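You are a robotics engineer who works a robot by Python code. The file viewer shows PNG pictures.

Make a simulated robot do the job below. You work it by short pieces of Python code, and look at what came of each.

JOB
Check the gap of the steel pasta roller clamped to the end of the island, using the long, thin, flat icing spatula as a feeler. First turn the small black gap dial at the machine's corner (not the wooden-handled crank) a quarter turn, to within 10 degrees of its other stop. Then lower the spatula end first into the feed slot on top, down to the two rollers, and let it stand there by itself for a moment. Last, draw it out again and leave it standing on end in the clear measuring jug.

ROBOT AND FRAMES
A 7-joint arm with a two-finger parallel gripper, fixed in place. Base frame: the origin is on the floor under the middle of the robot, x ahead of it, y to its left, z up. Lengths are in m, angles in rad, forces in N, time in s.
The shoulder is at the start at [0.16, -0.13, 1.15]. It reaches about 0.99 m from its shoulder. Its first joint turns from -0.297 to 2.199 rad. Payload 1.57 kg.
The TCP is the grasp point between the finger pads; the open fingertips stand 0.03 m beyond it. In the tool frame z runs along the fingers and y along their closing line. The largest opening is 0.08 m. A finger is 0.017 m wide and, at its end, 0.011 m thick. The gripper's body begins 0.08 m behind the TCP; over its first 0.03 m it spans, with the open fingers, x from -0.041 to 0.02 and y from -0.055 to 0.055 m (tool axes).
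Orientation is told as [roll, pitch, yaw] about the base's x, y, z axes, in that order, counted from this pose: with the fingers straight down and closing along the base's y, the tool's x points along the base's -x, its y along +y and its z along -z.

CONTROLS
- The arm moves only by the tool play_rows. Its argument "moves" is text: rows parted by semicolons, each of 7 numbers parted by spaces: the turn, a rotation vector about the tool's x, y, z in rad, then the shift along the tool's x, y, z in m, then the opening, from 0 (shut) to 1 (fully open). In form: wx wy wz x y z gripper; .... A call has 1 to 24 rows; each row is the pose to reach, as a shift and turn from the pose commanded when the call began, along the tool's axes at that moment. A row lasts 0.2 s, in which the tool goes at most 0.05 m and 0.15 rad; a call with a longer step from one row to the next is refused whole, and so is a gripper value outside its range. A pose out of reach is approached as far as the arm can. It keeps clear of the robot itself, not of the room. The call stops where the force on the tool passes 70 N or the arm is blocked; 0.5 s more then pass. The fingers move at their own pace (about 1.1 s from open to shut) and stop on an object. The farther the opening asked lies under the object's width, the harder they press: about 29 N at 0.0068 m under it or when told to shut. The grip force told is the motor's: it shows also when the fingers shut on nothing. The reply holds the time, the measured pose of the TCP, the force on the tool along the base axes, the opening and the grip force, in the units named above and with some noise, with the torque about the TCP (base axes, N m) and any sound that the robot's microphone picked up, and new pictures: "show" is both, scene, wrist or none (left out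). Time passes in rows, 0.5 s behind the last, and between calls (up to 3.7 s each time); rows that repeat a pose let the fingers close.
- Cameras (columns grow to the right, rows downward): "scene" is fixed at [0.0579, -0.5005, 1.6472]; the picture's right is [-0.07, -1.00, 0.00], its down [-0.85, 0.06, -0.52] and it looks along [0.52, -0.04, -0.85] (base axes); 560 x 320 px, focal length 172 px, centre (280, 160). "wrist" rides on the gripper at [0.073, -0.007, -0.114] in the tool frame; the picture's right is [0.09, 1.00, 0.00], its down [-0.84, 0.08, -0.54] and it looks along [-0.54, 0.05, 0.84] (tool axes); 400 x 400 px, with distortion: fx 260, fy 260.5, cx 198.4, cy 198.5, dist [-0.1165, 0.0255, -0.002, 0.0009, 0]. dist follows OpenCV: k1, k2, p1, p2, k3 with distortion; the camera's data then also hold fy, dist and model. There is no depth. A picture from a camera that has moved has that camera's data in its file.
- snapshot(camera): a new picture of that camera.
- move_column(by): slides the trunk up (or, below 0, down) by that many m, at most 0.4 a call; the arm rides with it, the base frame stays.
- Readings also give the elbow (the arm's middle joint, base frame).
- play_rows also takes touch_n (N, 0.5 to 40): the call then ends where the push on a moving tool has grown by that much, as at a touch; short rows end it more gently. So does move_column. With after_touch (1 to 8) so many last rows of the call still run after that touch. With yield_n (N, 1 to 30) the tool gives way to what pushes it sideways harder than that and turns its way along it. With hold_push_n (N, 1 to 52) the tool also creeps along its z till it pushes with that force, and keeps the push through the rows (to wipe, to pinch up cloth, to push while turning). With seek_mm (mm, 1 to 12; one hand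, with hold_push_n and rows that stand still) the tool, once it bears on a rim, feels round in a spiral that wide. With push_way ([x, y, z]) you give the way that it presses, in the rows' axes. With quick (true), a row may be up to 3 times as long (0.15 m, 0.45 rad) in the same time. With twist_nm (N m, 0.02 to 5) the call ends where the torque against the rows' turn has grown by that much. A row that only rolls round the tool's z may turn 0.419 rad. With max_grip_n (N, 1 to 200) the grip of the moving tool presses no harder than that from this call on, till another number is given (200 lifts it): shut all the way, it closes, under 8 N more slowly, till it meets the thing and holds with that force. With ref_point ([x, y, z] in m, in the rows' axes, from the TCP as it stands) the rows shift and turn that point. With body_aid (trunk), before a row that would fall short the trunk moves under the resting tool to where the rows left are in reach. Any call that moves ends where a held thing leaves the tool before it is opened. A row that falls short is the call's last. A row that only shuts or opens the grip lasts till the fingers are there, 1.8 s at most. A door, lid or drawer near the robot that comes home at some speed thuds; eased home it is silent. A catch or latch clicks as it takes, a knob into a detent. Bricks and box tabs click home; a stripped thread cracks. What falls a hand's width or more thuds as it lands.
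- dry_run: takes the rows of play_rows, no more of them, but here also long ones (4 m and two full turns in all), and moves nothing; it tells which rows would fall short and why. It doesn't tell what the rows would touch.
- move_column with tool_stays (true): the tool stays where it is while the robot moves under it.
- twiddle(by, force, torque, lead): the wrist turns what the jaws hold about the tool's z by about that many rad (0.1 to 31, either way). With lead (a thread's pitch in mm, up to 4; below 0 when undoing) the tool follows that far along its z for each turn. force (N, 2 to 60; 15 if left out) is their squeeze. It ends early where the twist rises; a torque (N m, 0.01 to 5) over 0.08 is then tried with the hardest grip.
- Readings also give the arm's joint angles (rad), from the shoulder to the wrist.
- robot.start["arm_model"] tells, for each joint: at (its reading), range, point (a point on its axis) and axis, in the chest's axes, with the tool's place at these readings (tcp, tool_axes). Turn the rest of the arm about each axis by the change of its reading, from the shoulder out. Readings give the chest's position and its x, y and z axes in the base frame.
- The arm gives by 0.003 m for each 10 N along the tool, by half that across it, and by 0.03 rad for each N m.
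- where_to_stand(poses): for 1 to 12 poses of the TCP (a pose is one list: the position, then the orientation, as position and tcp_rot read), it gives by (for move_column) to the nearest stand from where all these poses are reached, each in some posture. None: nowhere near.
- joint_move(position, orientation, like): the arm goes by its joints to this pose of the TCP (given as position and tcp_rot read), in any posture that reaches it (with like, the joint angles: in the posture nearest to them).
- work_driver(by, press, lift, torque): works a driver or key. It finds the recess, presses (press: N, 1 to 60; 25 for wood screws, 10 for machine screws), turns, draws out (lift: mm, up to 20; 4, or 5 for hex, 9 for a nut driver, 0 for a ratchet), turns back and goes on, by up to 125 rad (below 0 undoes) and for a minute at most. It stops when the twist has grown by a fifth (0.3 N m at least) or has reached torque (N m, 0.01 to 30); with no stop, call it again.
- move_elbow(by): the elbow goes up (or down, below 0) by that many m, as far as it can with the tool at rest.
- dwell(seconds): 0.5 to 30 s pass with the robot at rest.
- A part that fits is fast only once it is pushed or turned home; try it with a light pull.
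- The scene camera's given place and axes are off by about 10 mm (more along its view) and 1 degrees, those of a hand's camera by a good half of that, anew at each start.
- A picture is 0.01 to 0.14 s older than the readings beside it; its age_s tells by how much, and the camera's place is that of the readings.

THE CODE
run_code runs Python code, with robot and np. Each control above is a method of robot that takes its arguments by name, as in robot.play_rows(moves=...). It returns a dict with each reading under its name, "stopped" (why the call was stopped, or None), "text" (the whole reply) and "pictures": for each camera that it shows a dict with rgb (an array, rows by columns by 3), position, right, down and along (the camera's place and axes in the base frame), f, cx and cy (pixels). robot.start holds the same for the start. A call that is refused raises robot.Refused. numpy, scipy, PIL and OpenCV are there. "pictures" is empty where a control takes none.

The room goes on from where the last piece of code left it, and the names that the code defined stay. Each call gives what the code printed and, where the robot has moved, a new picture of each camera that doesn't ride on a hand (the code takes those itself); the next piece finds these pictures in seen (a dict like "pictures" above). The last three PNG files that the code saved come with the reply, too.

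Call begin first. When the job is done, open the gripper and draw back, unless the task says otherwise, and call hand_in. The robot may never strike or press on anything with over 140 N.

Request:
begin()

```text
The code runs in /workdir/runs/start0.
time: 0.0
position: [0.4328, -0.0214, 1.3242]
tcp_rot: [-0.001, 0.001, -0.001]
ft_force: [-0.9, -0.6, 1.1]
torque: [0.0, -0.01, -0.02]
grip_width: 0.0802
grip_force: 0.0
joint angles: [0.072, -0.279, 0.335, 1.939, 0.091, 1.468, 0.243]
elbow: [0.0834, -0.1134, 1.5457]
trunk travel left (down, up): [-0.725, 0.065]
chest position: [0.1602, 0.0003, 1.1502]
chest axes: [[1.0, -0.0002, -0.0003], [0.0002, 1.0, -0.0003], [0.0003, 0.0003, 1.0]]
at 0 s; pictures: scene
```

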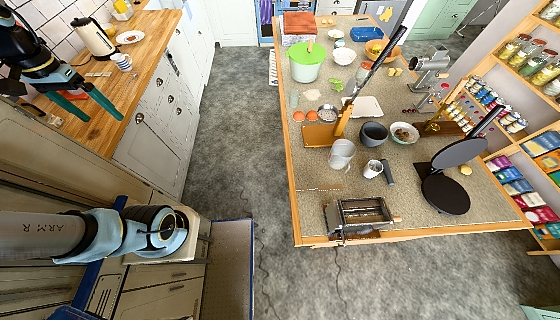

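```python
from PIL import Image
import json
print({k:v for k,v in robot.start.items() if k not in('pictures','text')})
s=robot.snapshot(camera='scene'); print(s['text'])
p=s['pictures']['scene']; print({k:v for k,v in p.items() if k!='rgb'})
im=Image.fromarray(p['rgb']); im.resize((1680,960),Image.LANCZOS).save('a.png')
im.crop((290,90,450,260)).resize((1120,1190),Image.BICUBIC).save('b.png')
w=robot.snapshot(camera='wrist'); p=w['pictures']['wrist']; print({k:v for k,v in p.items() if k!='rgb'})
Image.fromarray(p['rgb']).resize((800,800),Image.BICUBIC).save('c.png')
```

```text
{'stopped': None, 'time': 0.0, 'position': [0.4328, -0.0214, 1.3242], 'tcp_rot': [-0.001, 0.001, -0.001], 'ft_force': [-0.9, -0.6, 1.1], 'torque': [0.0, -0.01, -0.02], 'grip_width': 0.0802, 'grip_force': 0.0, 'joint angles': [0.072, -0.279, 0.335, 1.939, 0.091, 1.468, 0.243], 'elbow': [0.0834, -0.1134, 1.5457], 'trunk travel left (down, up)': [-0.725, 0.065], 'chest position': [0.1602, 0.0003, 1.1502], 'chest axes': [[1.0, -0.0002, -0.0003], [0.0002, 1.0, -0.0003], [0.0003, 0.0003, 1.0]], 'arm_model': {'at': [0.07086, -0.2796, 0.33563, 1.93836, 0.09163, 1.46852, 0.24312], 'range': [[-0.2618, 2.16421], [-0.31416, 2.70526], [-2.56563, 2.56563], [0.03491, 2.56563], [-2.86234, 2.86234], [-2.00713, 2.00713], [-3.00197, 3.00197]], 'point': [[-0.0003, -0.1303, -0.0996], [-0.0003, -0.1303, 0.0004], [-0.0336, -0.128, 0.1165], [-0.0751, -0.1122, 0.3977], [0.0383, -0.0804, 0.4247], [0.2728, -0.0222, 0.4], [0.2728, -0.0222, 0.33]], 'axis': [[0.0003, 0.0003, -1.0], [0.0708, 0.9975, 0.0003], [-0.2756, 0.0193, 0.9611], [-0.2489, 0.9643, -0.0907], [0.9655, 0.2396, -0.1018], [-0.2409, 0.9706, 0.0002], [0.0002, 0.0003, -1.0]], 'slides': [False, False, False, False, False, False, False], 'tcp': [0.2728, -0.0222, 0.175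], 'tool_axes': [[-1.0, -0.0001, -0.0002], [-0.0001, 1.0, 0.0003], [0.0002, 0.0003, -1.0]]}}
taken
{'position': array([ 0.0579, -0.5005,  1.6472]), 'right': array([-0.0674, -0.9977,  0.    ]), 'down': array([-0.8493,  0.0574, -0.5247]), 'along': array([ 0.5236, -0.0354, -0.8513]), 'f': 172.5, 'cx': 280.0, 'cy': 160.0, 'age_s': 0.052}
{'position': array([ 0.3605, -0.0301,  1.4356]), 'right': array([-9.270e-02,  9.957e-01, -6.000e-04]), 'down': array([0.8361, 0.0781, 0.543 ]), 'along': array([ 0.5407,  0.0498, -0.8397]), 'f': 260.0, 'cx': 198.4, 'cy': 198.5, 'fy': 260.5, 'dist': array([-0.1165,  0.0255, -0.002 ,  0.0009,  0.    ]), 'model': 'radial', 'age_s': 0.04}
at 0 s; pictures: a.png, b.png, c.png
```

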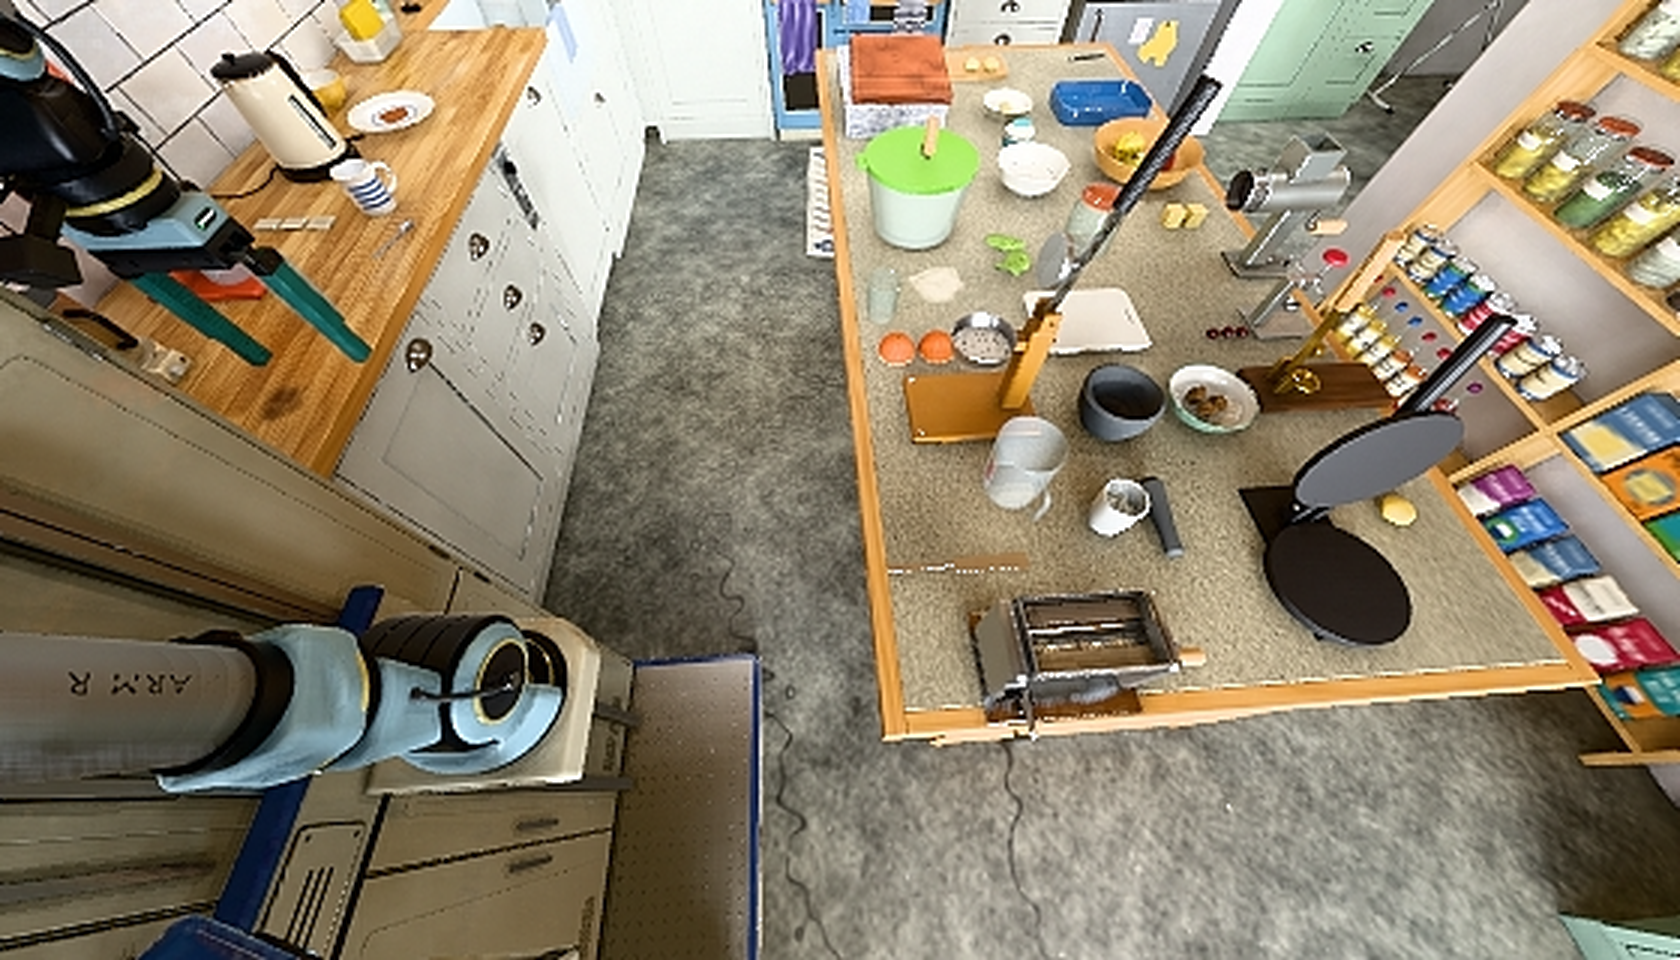

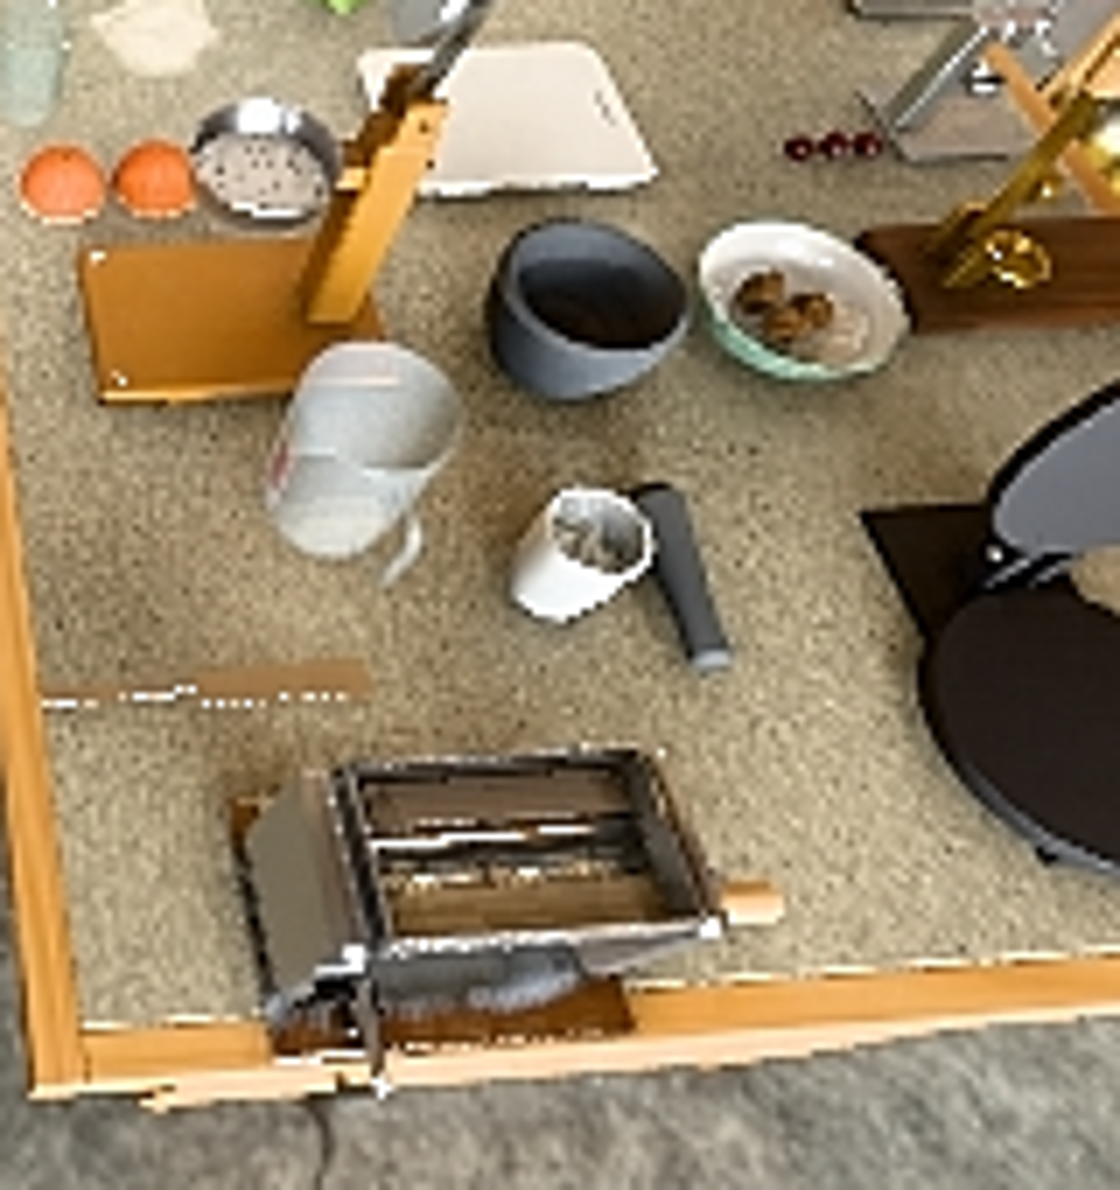

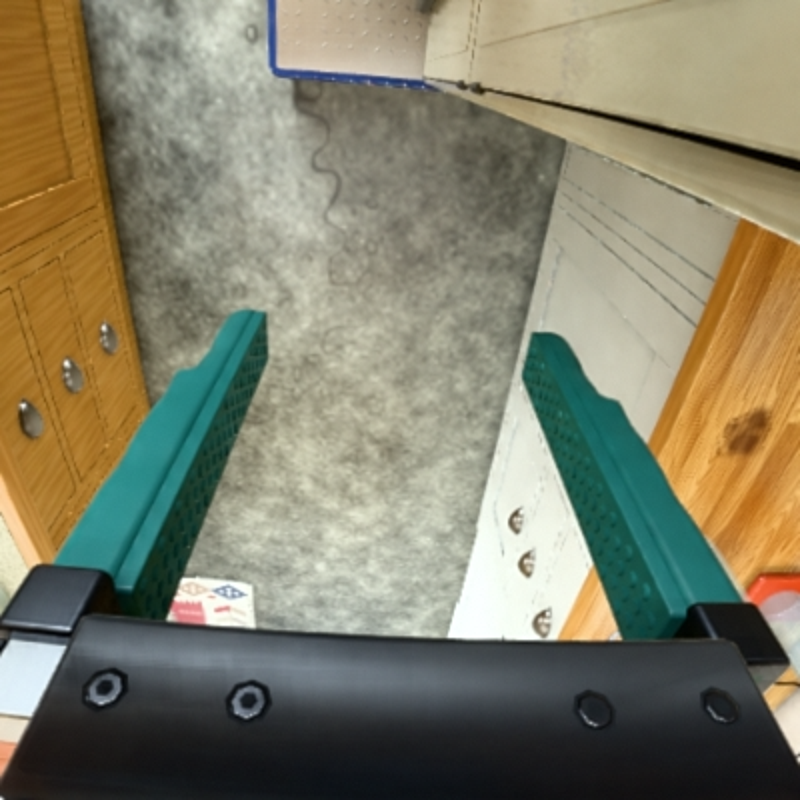

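```python
import cv2
from scipy.spatial.transform import Rotation as Rot, Slerp
np.set_printoptions(precision=4,suppress=True)
R0=np.diag([-1.,1,-1])
def rpy2R(r): return Rot.from_euler('xyz',r).as_matrix()@R0
def R2rpy(R): return Rot.from_matrix(R@R0).as_euler('xyz')
last=dict(robot.start)
G=[1.0]
def upd(r):
    global last
    if 'position' in r: last=r
    return r
def pose(): return np.array(last['position']),rpy2R(last['tcp_rot'])
def brief(r):
    print('t',r.get('time'),'pos',r.get('position'),'rot',r.get('tcp_rot'),'F',r.get('ft_force'),'T',r.get('torque'),'w',r.get('grip_width'),'gf',r.get('grip_force'),'stop',r.get('stopped'))
    print('   q',r.get('joint angles'),'elbow',r.get('elbow'), {k:v for k,v in r.items() if 'sound' in k or 'hear' in k})
def rows_to(p,R,g=None,step=0.03,astep=0.1,p0=None,Rs=None,nmin=1):
    if p0 is None: p0,Rs=pose()
    if g is None: g=G[0]
    d=Rs.T@(np.array(p)-p0); w=Rot.from_matrix(Rs.T@R).as_rotvec()
    n=max(nmin,int(np.ceil(np.linalg.norm(d)/step)),int(np.ceil(np.linalg.norm(w)/astep)))
    return [list(w*(i/n))+list(d*(i/n))+[g] for i in range(1,n+1)]
def fmt(rows): return '; '.join(' '.join('%.5f'%v for v in r) for r in rows)
def goto(p,R=None,g=None,step=0.03,astep=0.1,verbose=True,**kw):
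    if R is None: R=pose()[1]
    if g is not None: G[0]=g
    for k in range(8):
        rows=rows_to(p,R,None,step,astep)
        r=upd(robot.play_rows(moves=fmt(rows[:24]),**kw))
        if r['stopped'] or len(rows)<=24: break
    if verbose: brief(r)
    return r
def dry(p,R):
    print(robot.dry_run(moves=fmt(rows_to(p,R,None,0.1,0.3)))['text'])
def ray(pic,u,v):
    if 'dist' in pic and pic['dist'] is not None:
        K=np.array([[pic['f'],0,pic['cx']],[0,pic.get('fy',pic['f']),pic['cy']],[0,0,1.]])
        xy=cv2.undistortPointsIter(np.array([[[u,v]]],float),K,np.array(pic['dist']),None,None,(3,50,1e-9))[0,0]
    else: xy=[(u-pic['cx'])/pic['f'],(v-pic['cy'])/pic['f']]
    d=pic['along']+xy[0]*pic['right']+xy[1]*pic['down']
    return np.array(pic['position']),d/np.linalg.norm(d)
def onz(pic,u,v,z):
    o,d=ray(pic,u,v); return o+d*(z-o[2])/d[2]
def proj(pic,P):
    P=np.atleast_2d(P)-pic['position']
    c=np.stack([P@pic['right'],P@pic['down'],P@pic['along']],1)
    K=np.array([[pic['f'],0,pic['cx']],[0,pic.get('fy',pic['f']),pic['cy']],[0,0,1.]])
    return cv2.projectPoints(c,np.zeros(3),np.zeros(3),K,np.array(pic.get('dist',np.zeros(5)),float))[0][:,0]
def tri(obs):
    A=np.zeros((3,3));b=np.zeros(3)
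    for pic,u,v in obs:
        o,d=ray(pic,u,v);M=np.eye(3)-np.outer(d,d);A+=M;b+=M@o
    P=np.linalg.solve(A,b)
    return P,[np.round(proj(pic,P)[0]-[u,v],1) for pic,u,v in obs]
PIC={}
def snap(name,cam='wrist',scale=None,save=True):
    p=robot.snapshot(camera=cam)['pictures'][cam]; PIC[name]=p
    if save:
        sc=scale or (2.5 if cam=='wrist' else 3)
        im=Image.fromarray(p['rgb']); im.resize((int(im.width*sc),int(im.height*sc)),Image.BICUBIC).save(name+'.png')
    return p
from PIL import ImageDraw
def crop(p,box,sc,name,grid=10,pts=None):
    im=Image.fromarray(p['rgb']).crop(box); im=im.resize((im.width*sc,im.height*sc),Image.BICUBIC)
    d=ImageDraw.Draw(im)
    if grid:
        for u in range((box[0]//grid+1)*grid,box[2],grid):
            x=(u-box[0]+.5)*sc; d.line([x,0,x,8],fill='red'); d.text((x+2,8),str(u),fill='red')
        for v in range((box[1]//grid+1)*grid,box[3],grid):
            y=(v-box[1]+.5)*sc; d.line([0,y,8,y],fill='red'); d.text((10,y-5),str(v),fill='red')
    if pts is not None:
        for u,v in proj(p,pts):
            x=(u-box[0]+.5)*sc;y=(v-box[1]+.5)*sc; d.ellipse([x-2,y-2,x+2,y+2],fill='magenta')
    im.save(name+'.png')
S0=s['pictures']['scene']
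for n,uv in dict(corner=(295,246),corner2=(532,227),spatL=(296,190),spatR=(342,187),jug=(338,163),mach=(365,210)).items(): print(n,onz(S0,*uv,0.9))
dry([0.28,-0.55,1.30],rpy2R([0,0,-np.pi/2]))
```

```text
corner [ 0.1212 -0.5633  0.9   ]
corner2 [ 0.1254 -1.542   0.9   ]
spatL [ 0.3509 -0.594   0.9   ]
spatR [ 0.3512 -0.8087  0.9   ]
jug [ 0.4801 -0.8217  0.9   ]
mach [ 0.2398 -0.8806  0.9   ]
would fall short: row 1, 2, 3, 4, 5, 6 (row 1: joint 1, 2 at its end (1 is at the shoulder); short by 0.054 m and 0.14 rad; another posture of the arm reaches the last pose; with body_aid the robot looks for a place from which the rows are in reach)
at 0 s; pictures: scene
```

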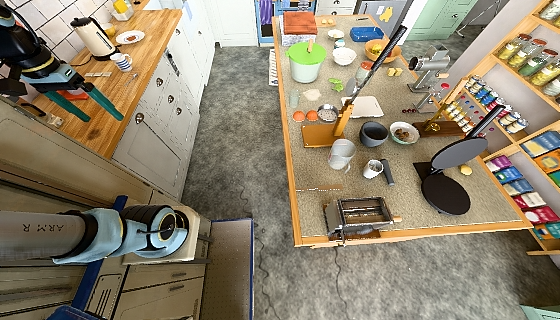

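```python
AM=robot.start['arm_model']
from scipy.optimize import least_squares
def fk(q,chest=None):
    if chest is None: chest=np.array(last['chest position'])
    R=np.eye(3);t=np.zeros(3);pts=[]
    for i in range(7):
        a=np.array(AM['axis'][i]);a=a/np.linalg.norm(a);c=np.array(AM['point'][i])
        pts.append(R@c+t+chest)
        Ri=Rot.from_rotvec(a*(q[i]-AM['at'][i])).as_matrix()
        t=t+R@(c-Ri@c);R=R@Ri
    return R@np.array(AM['tcp'])+t+chest,R@np.array(AM['tool_axes']).T,np.array(pts)
RG=np.array(AM['range'])
def ik(p,R,q0,chest=None,wq=0.003):
    def f(q):
        pp,RR,_=fk(q,chest); return np.r_[pp-p,0.3*Rot.from_matrix(RR@R.T).as_rotvec(),wq*(q-q0)]
    r=least_squares(f,np.clip(q0,RG[:,0]+1e-3,RG[:,1]-1e-3),bounds=(RG[:,0],RG[:,1]))
    return r.x,np.linalg.norm(r.fun[:6])
def path_rows(wps,step=0.04,astep=0.12):
    p0,Rs=pose(); rows=[];pa,Ra=p0,Rs
    for p,R in wps:
        p=np.array(p,float);w=Rot.from_matrix(Ra.T@R).as_rotvec()
        n=max(1,int(np.ceil(np.linalg.norm(p-pa)/step)),int(np.ceil(np.linalg.norm(w)/astep)))
        for i in range(1,n+1):
            pi=pa+(p-pa)*i/n;Ri=Ra@Rot.from_rotvec(w*i/n).as_matrix()
            rows.append(list(Rot.from_matrix(Rs.T@Ri).as_rotvec())+list(Rs.T@(pi-p0))+[G[0]])
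        pa,Ra=p,R
    return rows
Y=lambda a: rpy2R([0,0,np.radians(a)])
wps=[([0.50,-0.2,1.32],Y(-25)),([0.42,-0.42,1.32],Y(-55)),([0.25,-0.58,1.30],Y(-85))]
rows=path_rows(wps);print(len(rows))
print(robot.dry_run(moves=fmt(rows))['text'])
q=np.array(last['joint angles'])
for p,R in wps:
    q,e=ik(np.array(p),R,q);print(q,e,fk(q)[2][3])
```

```text
17
every row is in reach
[ 0.2993 -0.1263  0.0854  1.8339  0.0106  1.4339  0.2202] 9.405335366051394e-06 [ 0.1491 -0.1233  1.5551]
[ 0.6046 -0.0221 -0.2295  1.7267 -0.0054  1.4365  0.1266] 1.499851627637418e-05 [ 0.1787 -0.1539  1.5541]
[ 0.9611  0.1694 -0.4815  1.5759  0.0788  1.4155  0.0346] 2.198880226878188e-05 [ 0.2034 -0.2241  1.5418]
at 0 s; pictures: scene
```

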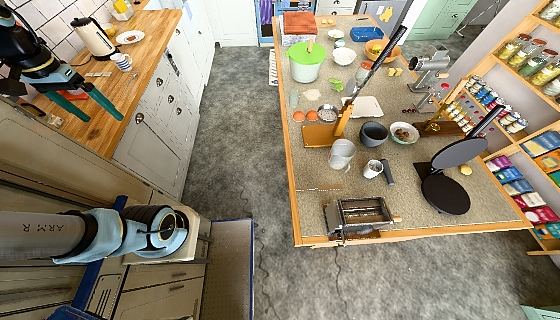

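```python
r=upd(robot.play_rows(moves=fmt(rows)));brief(r)
snap('w1')
```

```text
t 3.9 pos [0.2492, -0.5793, 1.3002] rot [0.0, 0.002, -1.483] F [-1.1, -0.1, -0.3] T [0.03, 0.03, 0.01] w 0.0802 gf 0.0 stop None
   q [0.923, 0.173, -0.531, 1.574, 0.089, 1.421, 0.023] elbow [0.2065, -0.2237, 1.5414] {}
at 4 s; pictures: scene, w1.png
```

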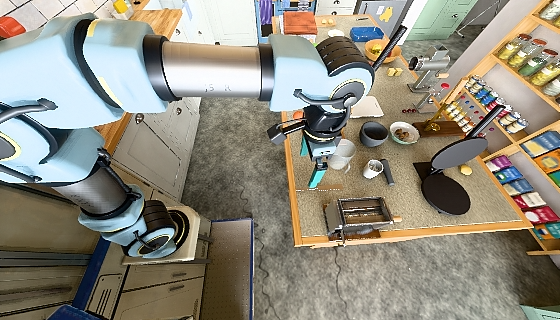

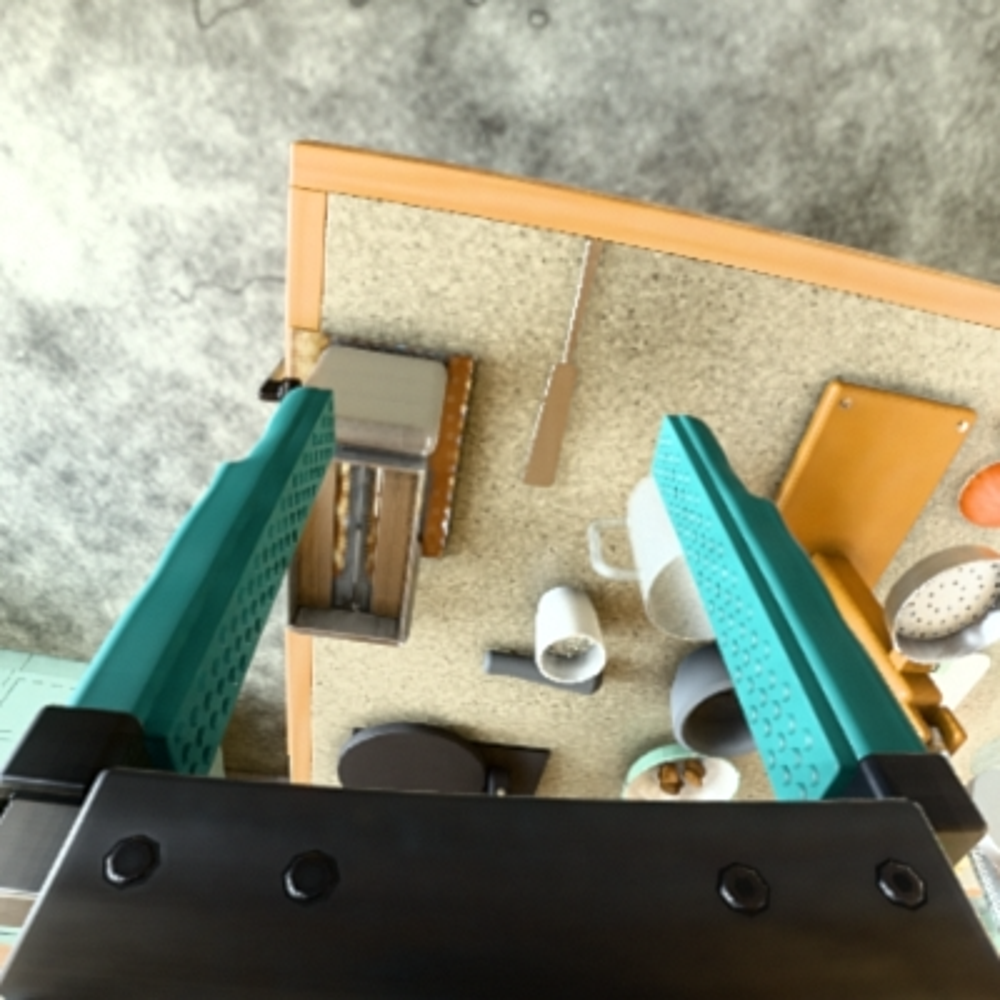

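```python
goto([0.14,-0.62,1.22],Y(-90)); snap('w2')
goto([0.33,-0.62,1.20],Y(-90)); snap('w3')
```

```text
t 5.8 pos [0.1418, -0.6232, 1.2204] rot [0.003, -0.002, -1.57] F [-0.2, 0.4, 0.0] T [0.0, -0.02, -0.01] w 0.0802 gf 0.1 stop None
   q [1.133, 0.305, -0.6, 1.649, 0.183, 1.241, -0.202] elbow [0.2057, -0.2743, 1.5252] {}
t 7.6 pos [0.3315, -0.6167, 1.1973] rot [-0.003, -0.003, -1.569] F [0.0, -0.5, -0.5] T [-0.02, 0.01, -0.03] w 0.0802 gf 0.2 stop None
   q [0.859, 0.367, -0.496, 1.609, 0.18, 1.211, 0.182] elbow [0.2623, -0.2745, 1.5142] {}
at 8 s; pictures: scene, w2.png, w3.png
```

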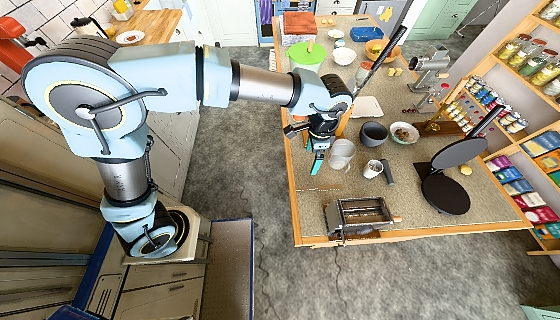

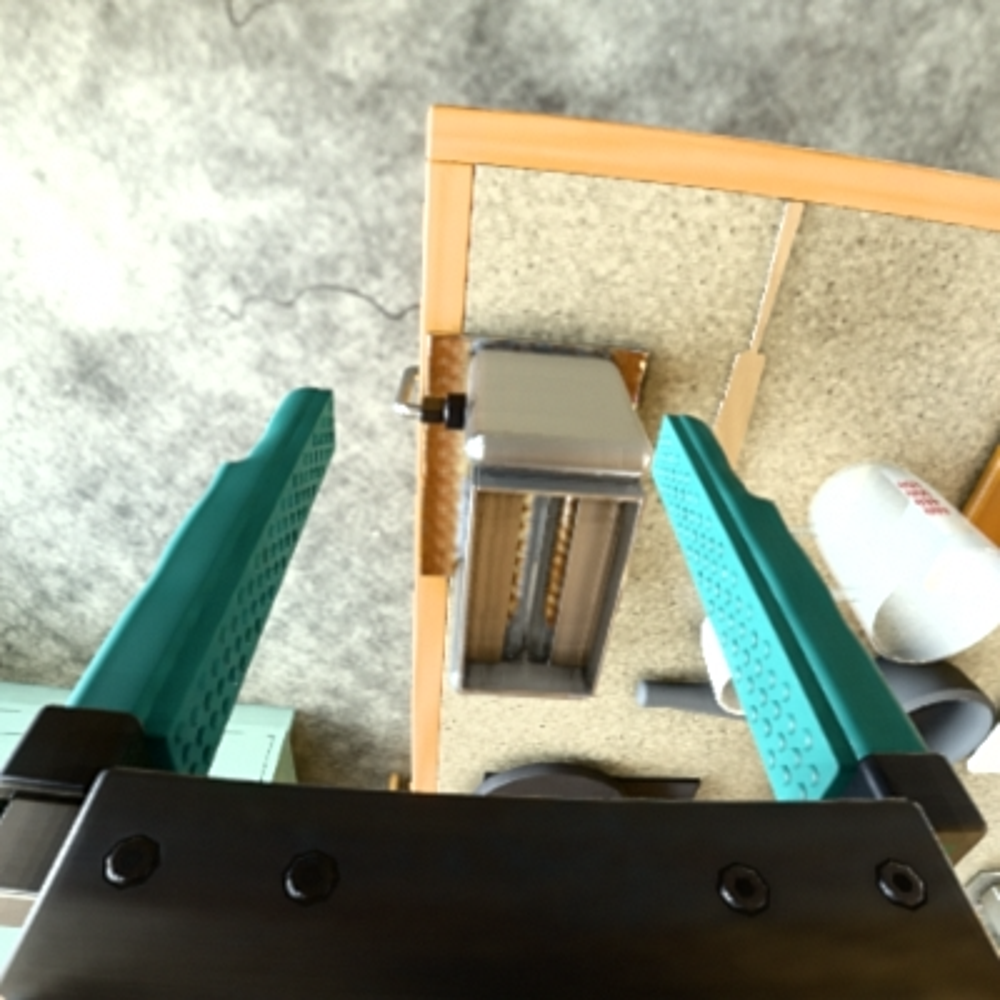

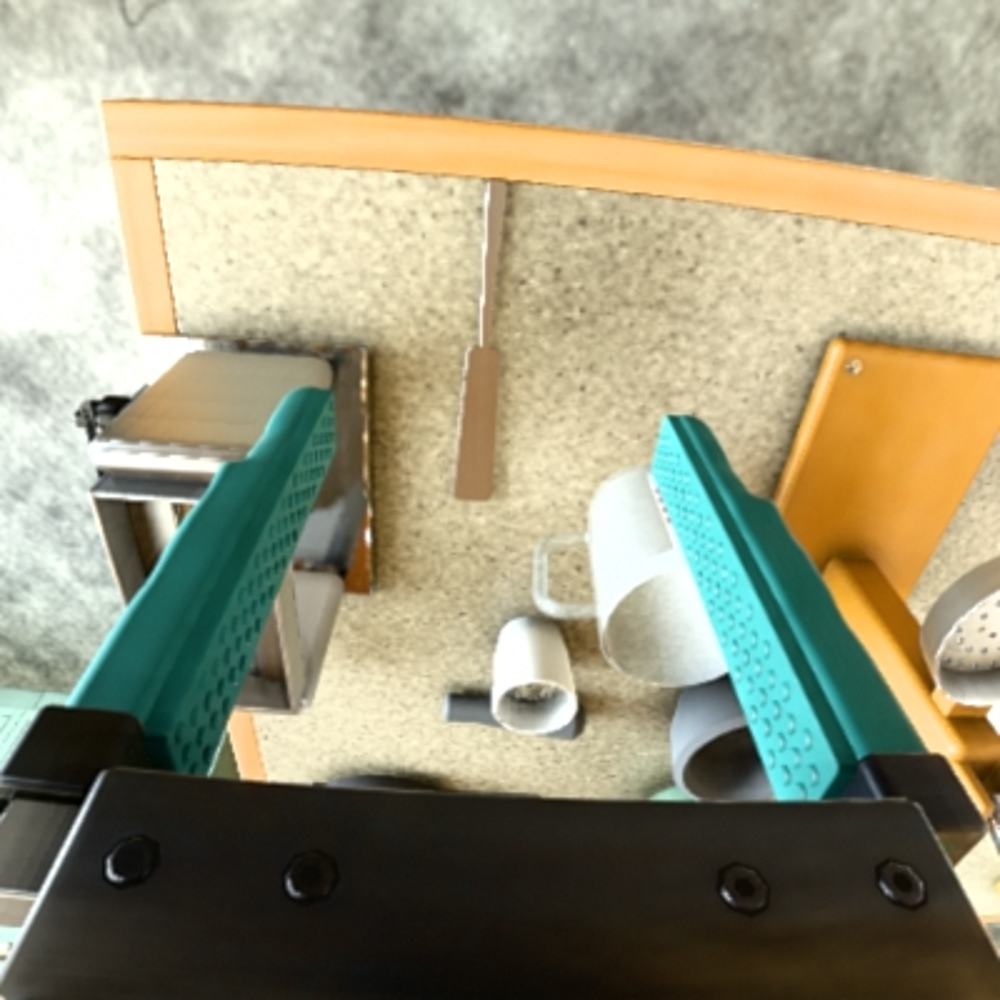

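```python
def T(*a,sc=2.5):
    P,e=tri([(PIC[n],(u+.5)/sc-.5,(v+.5)/sc-.5) for n,u,v in a]); return P,e
print('corner',T(('w1',294,141),('w2',430,105),('w3',103,100)))
print('inner',T(('w1',328,193),('w2',474,165),('w3',155,160)))
print('spat handle end',T(('w1',595,239),('w2',795,203),('w3',497,181)))
print('spat shoulder',T(('w1',566,364),('w2',750,352),('w3',483,347)))
print('spat tip',T(('w1',539,485),('w3',473,499)))
print('dial',T(('w1',280,389),('w2',440,411),('w3',95,415)))
print('hopper far corner +x',T(('w1',406,643),('w2',594,697),('w3',299,713)))
print('hopper far corner -x',T(('w1',289,629),('w2',452,692)))
print('hopper near corner -x',T(('w2',466,490),('w3',92,492)))
print('base corner',T(('w1',474,357),('w2',650,351),('w3',370,347)))
crop(PIC['w2'],(140,120,280,290),7,'a')
crop(PIC['w3'],(150,55,250,215),7,'b')
```

```text
corner (array([ 0.0987, -0.5614,  0.9021]), [array([-0.5,  0.2]), array([0.3, 0.7]), array([ 0.2, -1.1])])
inner (array([ 0.1268, -0.5922,  0.9053]), [array([-0.1, -0. ]), array([0.1, 0.8]), array([-0., -1.])])
spat handle end (array([ 0.3269, -0.5904,  0.9077]), [array([0.3, 0.4]), array([-0.3,  0.1]), array([-0.2, -0.7])])
spat shoulder (array([ 0.3278, -0.6913,  0.9049]), [array([-0.2,  0.1]), array([0. , 0.7]), array([ 0.1, -0.9])])
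spat tip (array([ 0.3297, -0.8047,  0.9132]), [array([0. , 0.2]), array([-0.1, -0.3])])
dial (array([ 0.1207, -0.7085,  1.0048]), [array([-1.2,  1. ]), array([0.9, 0.4]), array([ 0.5, -1.8])])
hopper far corner +x (array([ 0.2318, -0.8808,  1.0527]), [array([-0.6,  0.3]), array([0.5, 0.5]), array([ 0.3, -1. ])])
hopper far corner -x (array([ 0.1386, -0.8966,  1.0399]), [array([-0.2,  0.3]), array([ 0.2, -0.4])])
hopper near corner -x (array([ 0.1371, -0.7303,  1.0496]), [array([0. , 0.3]), array([ 0. , -0.3])])
base corner (array([ 0.2542, -0.6959,  0.9114]), [array([ 0.9, -0. ]), array([-0.5,  0.6]), array([-0.6, -0.6])])
at 8 s; pictures: a.png, b.png
```

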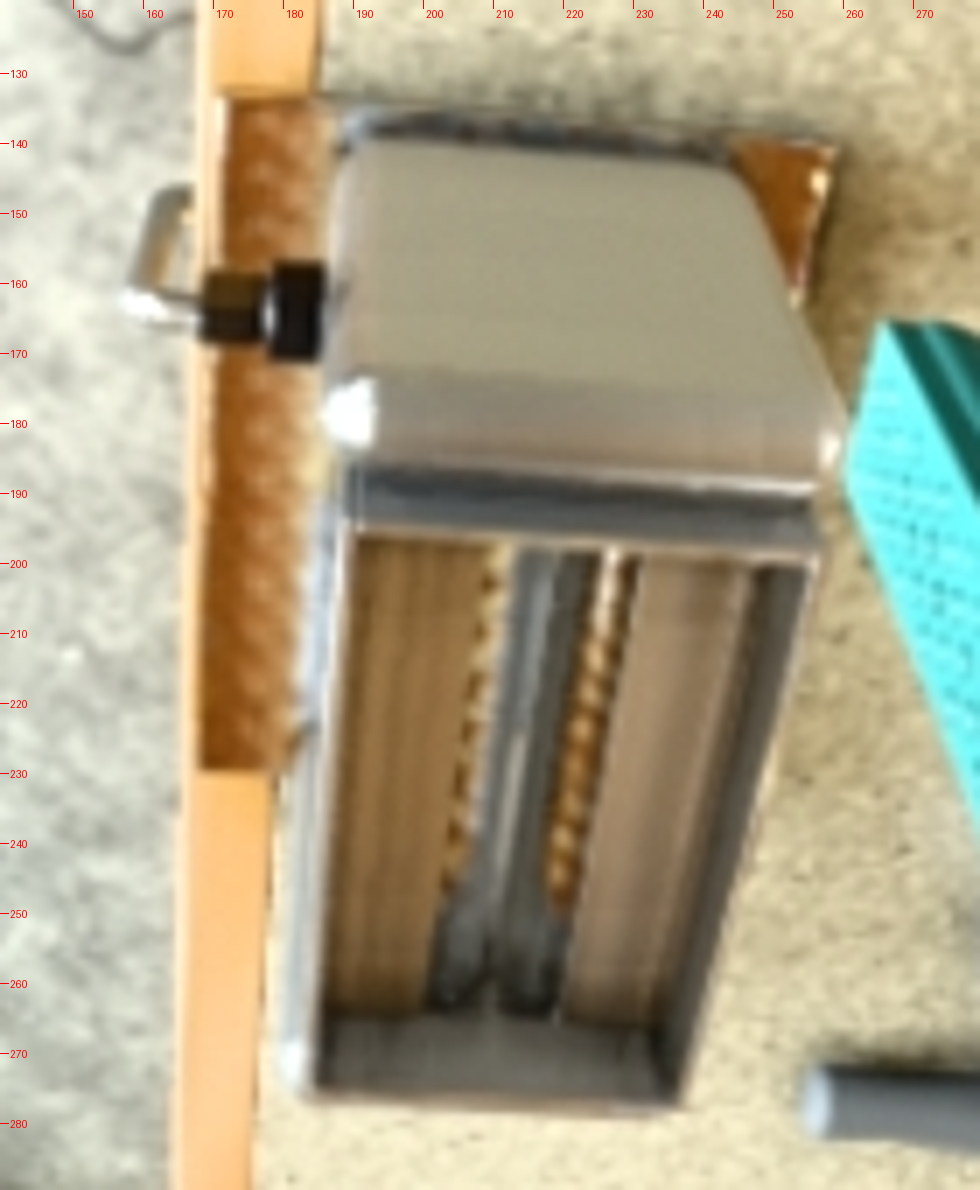

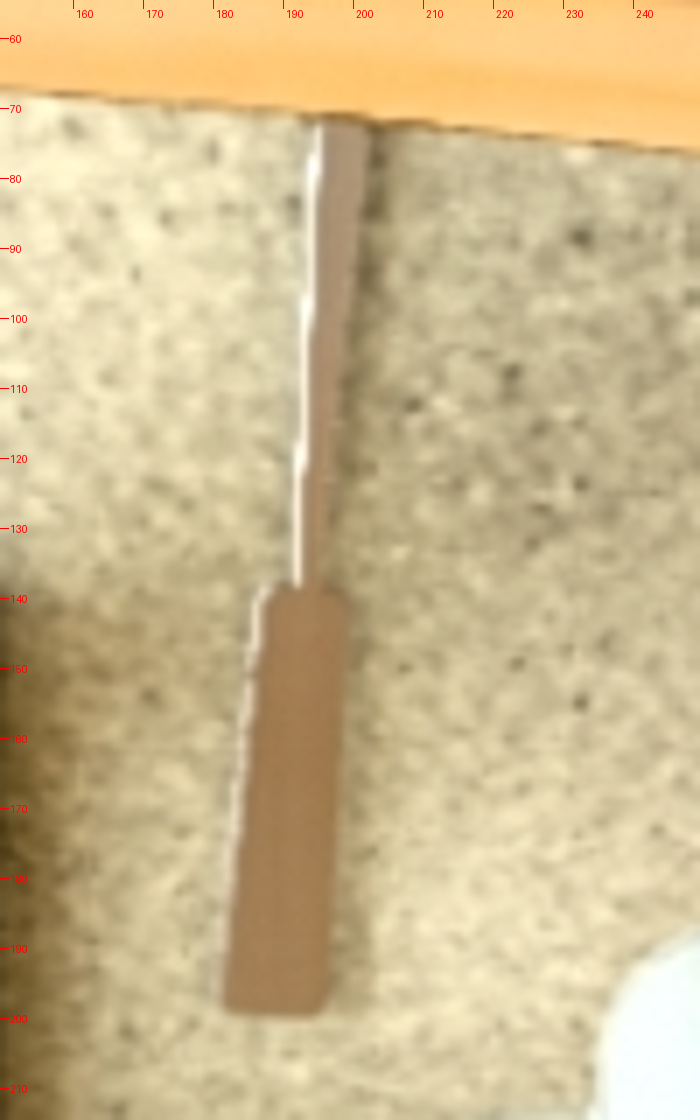

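```python
def RZX(z,x):
    z=np.array(z,float);z/=np.linalg.norm(z);x=np.array(x,float);x-=z*(x@z);x/=np.linalg.norm(x);return np.stack([x,np.cross(z,x),z],1)
q0=np.array(last['joint angles'])
for ch in (1.15,1.05,0.95,0.85):
  chest=np.array([0.16,0,ch]);q=q0.copy();print('chest',ch)
  for p,R in [([0.1,-0.62,1.2],Y(-90)),([0.03,-0.68,1.12],RZX([1,0,-1],[0,1,0])),([0.03,-0.708,1.0],RZX([1,0,0],[0,1,0])),([0.1,-0.708,1.0],RZX([1,0,0],[0,1,0])),([0.1,-0.708,1.0],RZX([1,0,0],[0,0,1]))]:
    q,e=ik(np.array(p),R,q,chest);print(q,round(e,4),fk(q,chest)[2][3])
wps=[([0.1,-0.62,1.2],Y(-90)),([0.03,-0.68,1.12],RZX([1,0,-1],[0,1,0])),([0.02,-0.708,1.0],RZX([1,0,0],[0,1,0]))]
rows=path_rows(wps,0.045,0.14);print(len(rows))
print(robot.dry_run(moves=fmt(rows))['text'])
```

```text
chest 1.15
[ 1.2162  0.3241 -0.6028  1.6872  0.1954  1.1907 -0.2967] 0.0 [ 0.194 -0.287  1.522]
[ 1.8645  0.7361 -0.3104  1.3915  0.8379  1.5891 -0.8063] 0.0001 [ 0.062  -0.4122  1.4239]
[ 2.1199  1.288  -0.0032  1.0682  1.1635  1.951  -0.8661] 0.0001 [-0.048  -0.4696  1.2252]
[ 2.0392  1.2123  0.0186  1.2563  1.1901  1.8395 -0.946 ] 0.0 [-0.0162 -0.4795  1.2551]
[ 1.9645  1.2156 -0.1129  1.2565  1.2812  1.9134  0.5973] 0.0001 [ 0.0056 -0.4899  1.254 ]
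chest 1.05
[ 1.2078  0.2822 -0.6297  1.459   0.1657  1.4537 -0.2671] 0.0 [ 0.1887 -0.2718  1.4285]
[ 1.8292  0.6572 -0.3879  1.2547  0.8593  1.7717 -0.6749] 0.0 [ 0.0752 -0.3922  1.3471]
[ 2.0994  1.1037 -0.0426  1.1557  1.2265  2.0071 -0.7764] 0.0 [-0.032  -0.4553  1.1968]
[ 2.0145  1.0252 -0.0241  1.3342  1.2487  1.9003 -0.8476] 0.0 [ 0.0023 -0.4593  1.2259]
[ 1.9453  1.0302 -0.1427  1.3344  1.3188  1.9639  0.7027] 0.0001 [ 0.0209 -0.4683  1.2245]
chest 0.95
[ 1.2749  0.3153 -0.617   1.1281  0.1832  1.7501 -0.2643] 0.0001 [ 0.1833 -0.2855  1.3234]
[ 1.8538  0.6309 -0.3943  1.015   0.9034  1.9627 -0.4891] 0.0 [ 0.0708 -0.3823  1.2543]
[ 2.1542  0.9568  0.0636  1.156   1.2264  2.0071 -0.6039] 0.0 [-0.032  -0.4253  1.1505]
[ 2.076   0.8714  0.0809  1.3344  1.2441  1.8963 -0.6736] 0.0 [ 0.0011 -0.4236  1.1798]
[ 2.0069  0.8703 -0.0372  1.3347  1.3064  1.9527  0.8784] 0.0001 [ 0.0177 -0.4317  1.1801]
chest 0.85
[ 1.6709  0.3607 -0.0397  0.7309  0.0157  2.0071 -0.1301] 0.0185 [ 0.1402 -0.3081  1.2135]
[ 2.1642  0.6566  0.2962  0.6757  0.63    2.0071 -0.1005] 0.0114 [ 0.0151 -0.3652  1.1466]
[ 2.1642  0.8341  0.0993  1.105   1.3006  2.0071 -0.4103] 0.0114 [-0.0186 -0.4016  1.0922]
[ 2.096   0.7568  0.1185  1.2572  1.3031  1.9318 -0.471 ] 0.0 [ 0.0108 -0.3964  1.1165]
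[2.0438 0.7542 0.0267 1.2575 1.3498 1.9705 1.0888] 0.0001 [ 0.022  -0.4017  1.1172]
18
every row is in reach
at 8 s; pictures: scene
```

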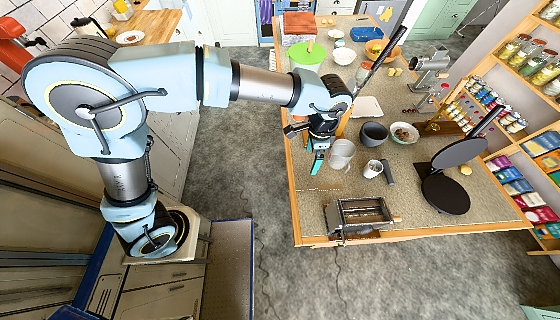

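```python
r=upd(robot.play_rows(moves=fmt(path_rows(wps[:2],0.04,0.12))));brief(r);snap('w4')
goto([0.02,-0.708,1.0],RZX([1,0,0],[0,1,0]));snap('w5')
```

```text
t 10.7 pos [0.0277, -0.6806, 1.1196] rot [0.785, 0.002, -1.569] F [0.2, 0.5, -0.1] T [-0.02, -0.01, 0.03] w 0.0802 gf 0.1 stop None
   q [1.826, 0.752, -0.386, 1.382, 0.874, 1.625, -0.831] elbow [0.0703, -0.4179, 1.4203] {}
t 12.7 pos [0.0191, -0.7085, 1.0014] rot [1.57, -0.003, -1.569] F [-0.4, -0.6, -1.8] T [0.0, 0.02, 0.01] w 0.0802 gf 0.1 stop None
   q [2.093, 1.309, -0.089, 1.028, 1.223, 2.009, -0.871] elbow [-0.0419, -0.4744, 1.2223] {}
at 13 s; pictures: scene, w4.png, w5.png
```

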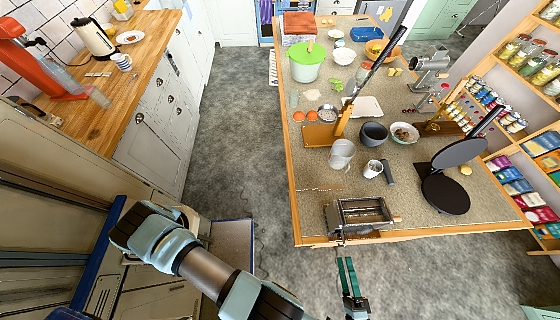

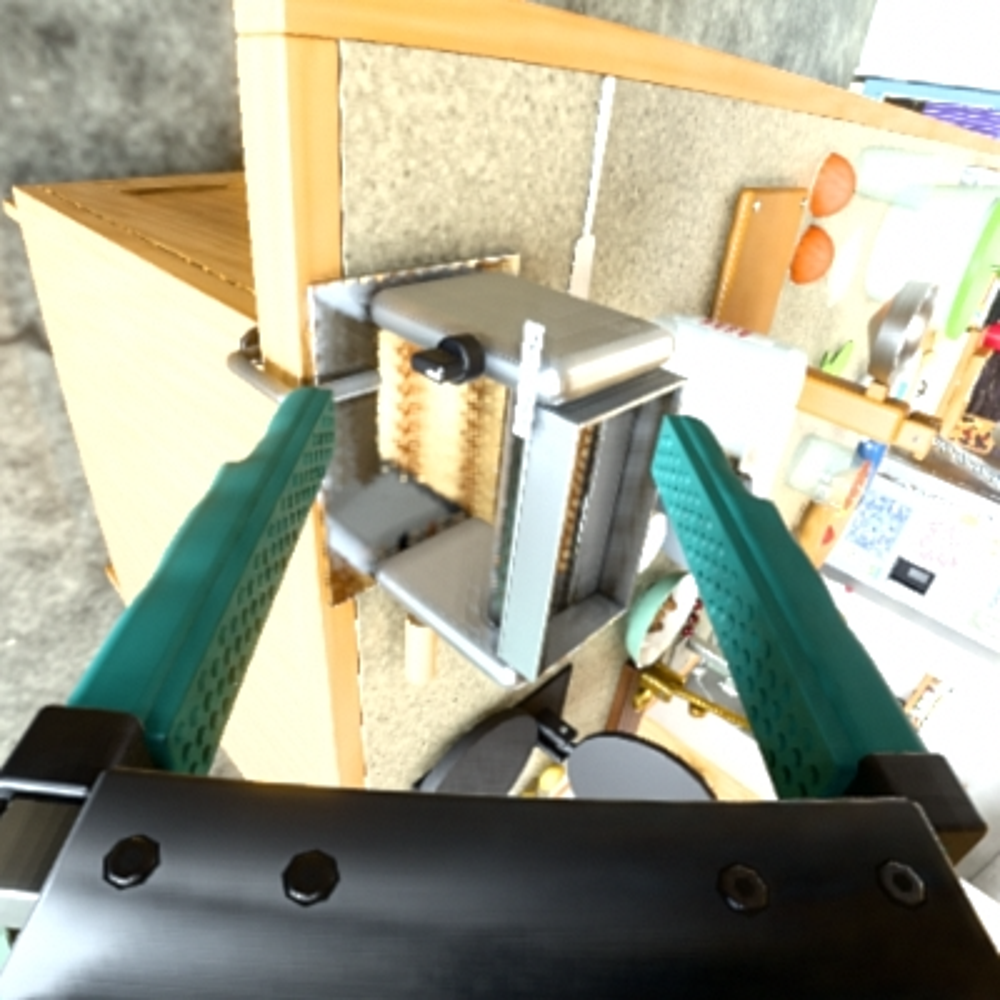

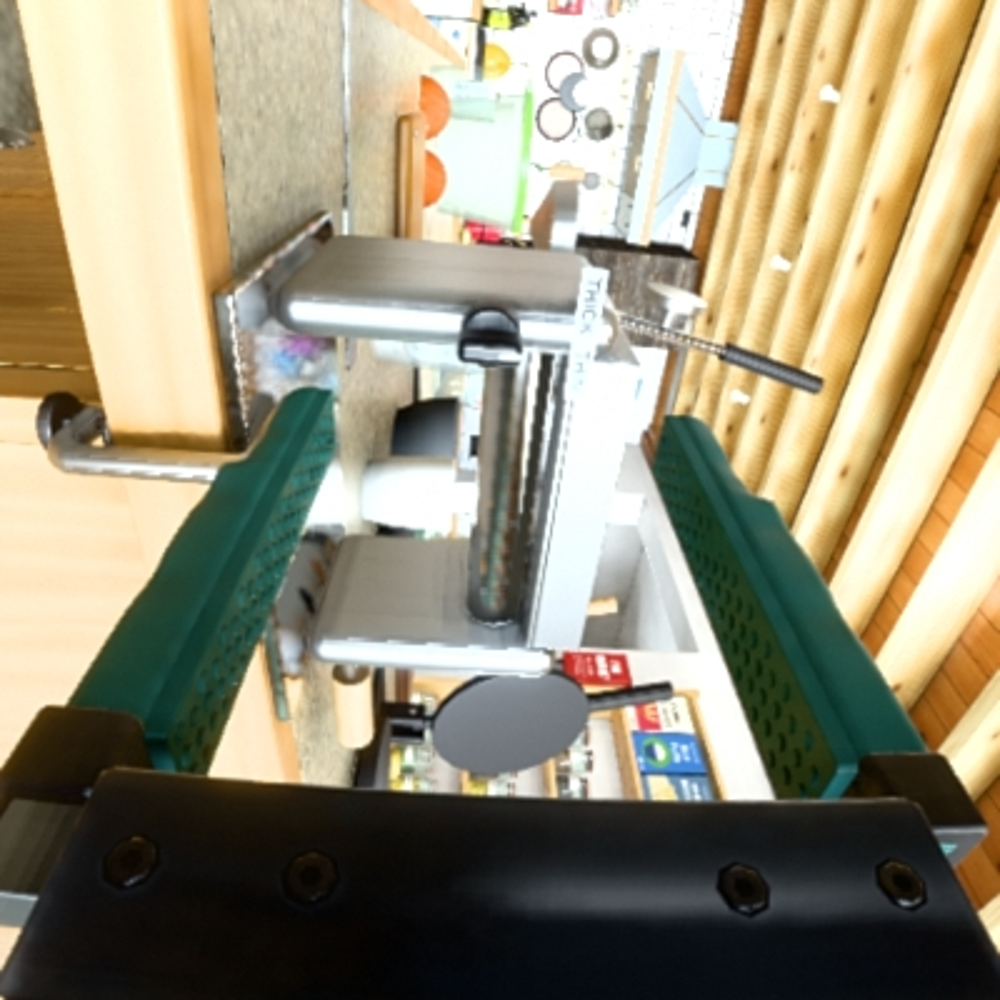

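```python
crop(PIC['w4'],(150,110,240,190),11,'a')
crop(PIC['w5'],(170,95,260,175),11,'b')
goto([0.045,-0.708,1.0],RZX([1,0,0],[0,1,0]))
goto([0.045,-0.708,1.0],RZX([1,0,0],[0,0,1]));snap('w6')
```

```text
t 13.3 pos [0.0461, -0.7062, 0.9997] rot [1.571, 0.005, -1.579] F [0.8, 0.1, 0.1] T [-0.02, 0.01, -0.02] w 0.0802 gf 0.1 stop None
   q [2.063, 1.271, -0.079, 1.129, 1.225, 1.96, -0.909] elbow [-0.0274, -0.4794, 1.2351] {}
t 16.9 pos [0.0451, -0.7104, 0.9997] rot [-2.836, 1.567, 0.31] F [-0.2, 0.2, 0.1] T [-0.05, 0.0, -0.01] w 0.0802 gf 0.1 stop None
   q [2.019, 1.286, -0.159, 1.101, 1.288, 2.009, 0.656] elbow [-0.0184, -0.4822, 1.2328] {}
at 17 s; pictures: scene, a.png, b.png, w6.png
```

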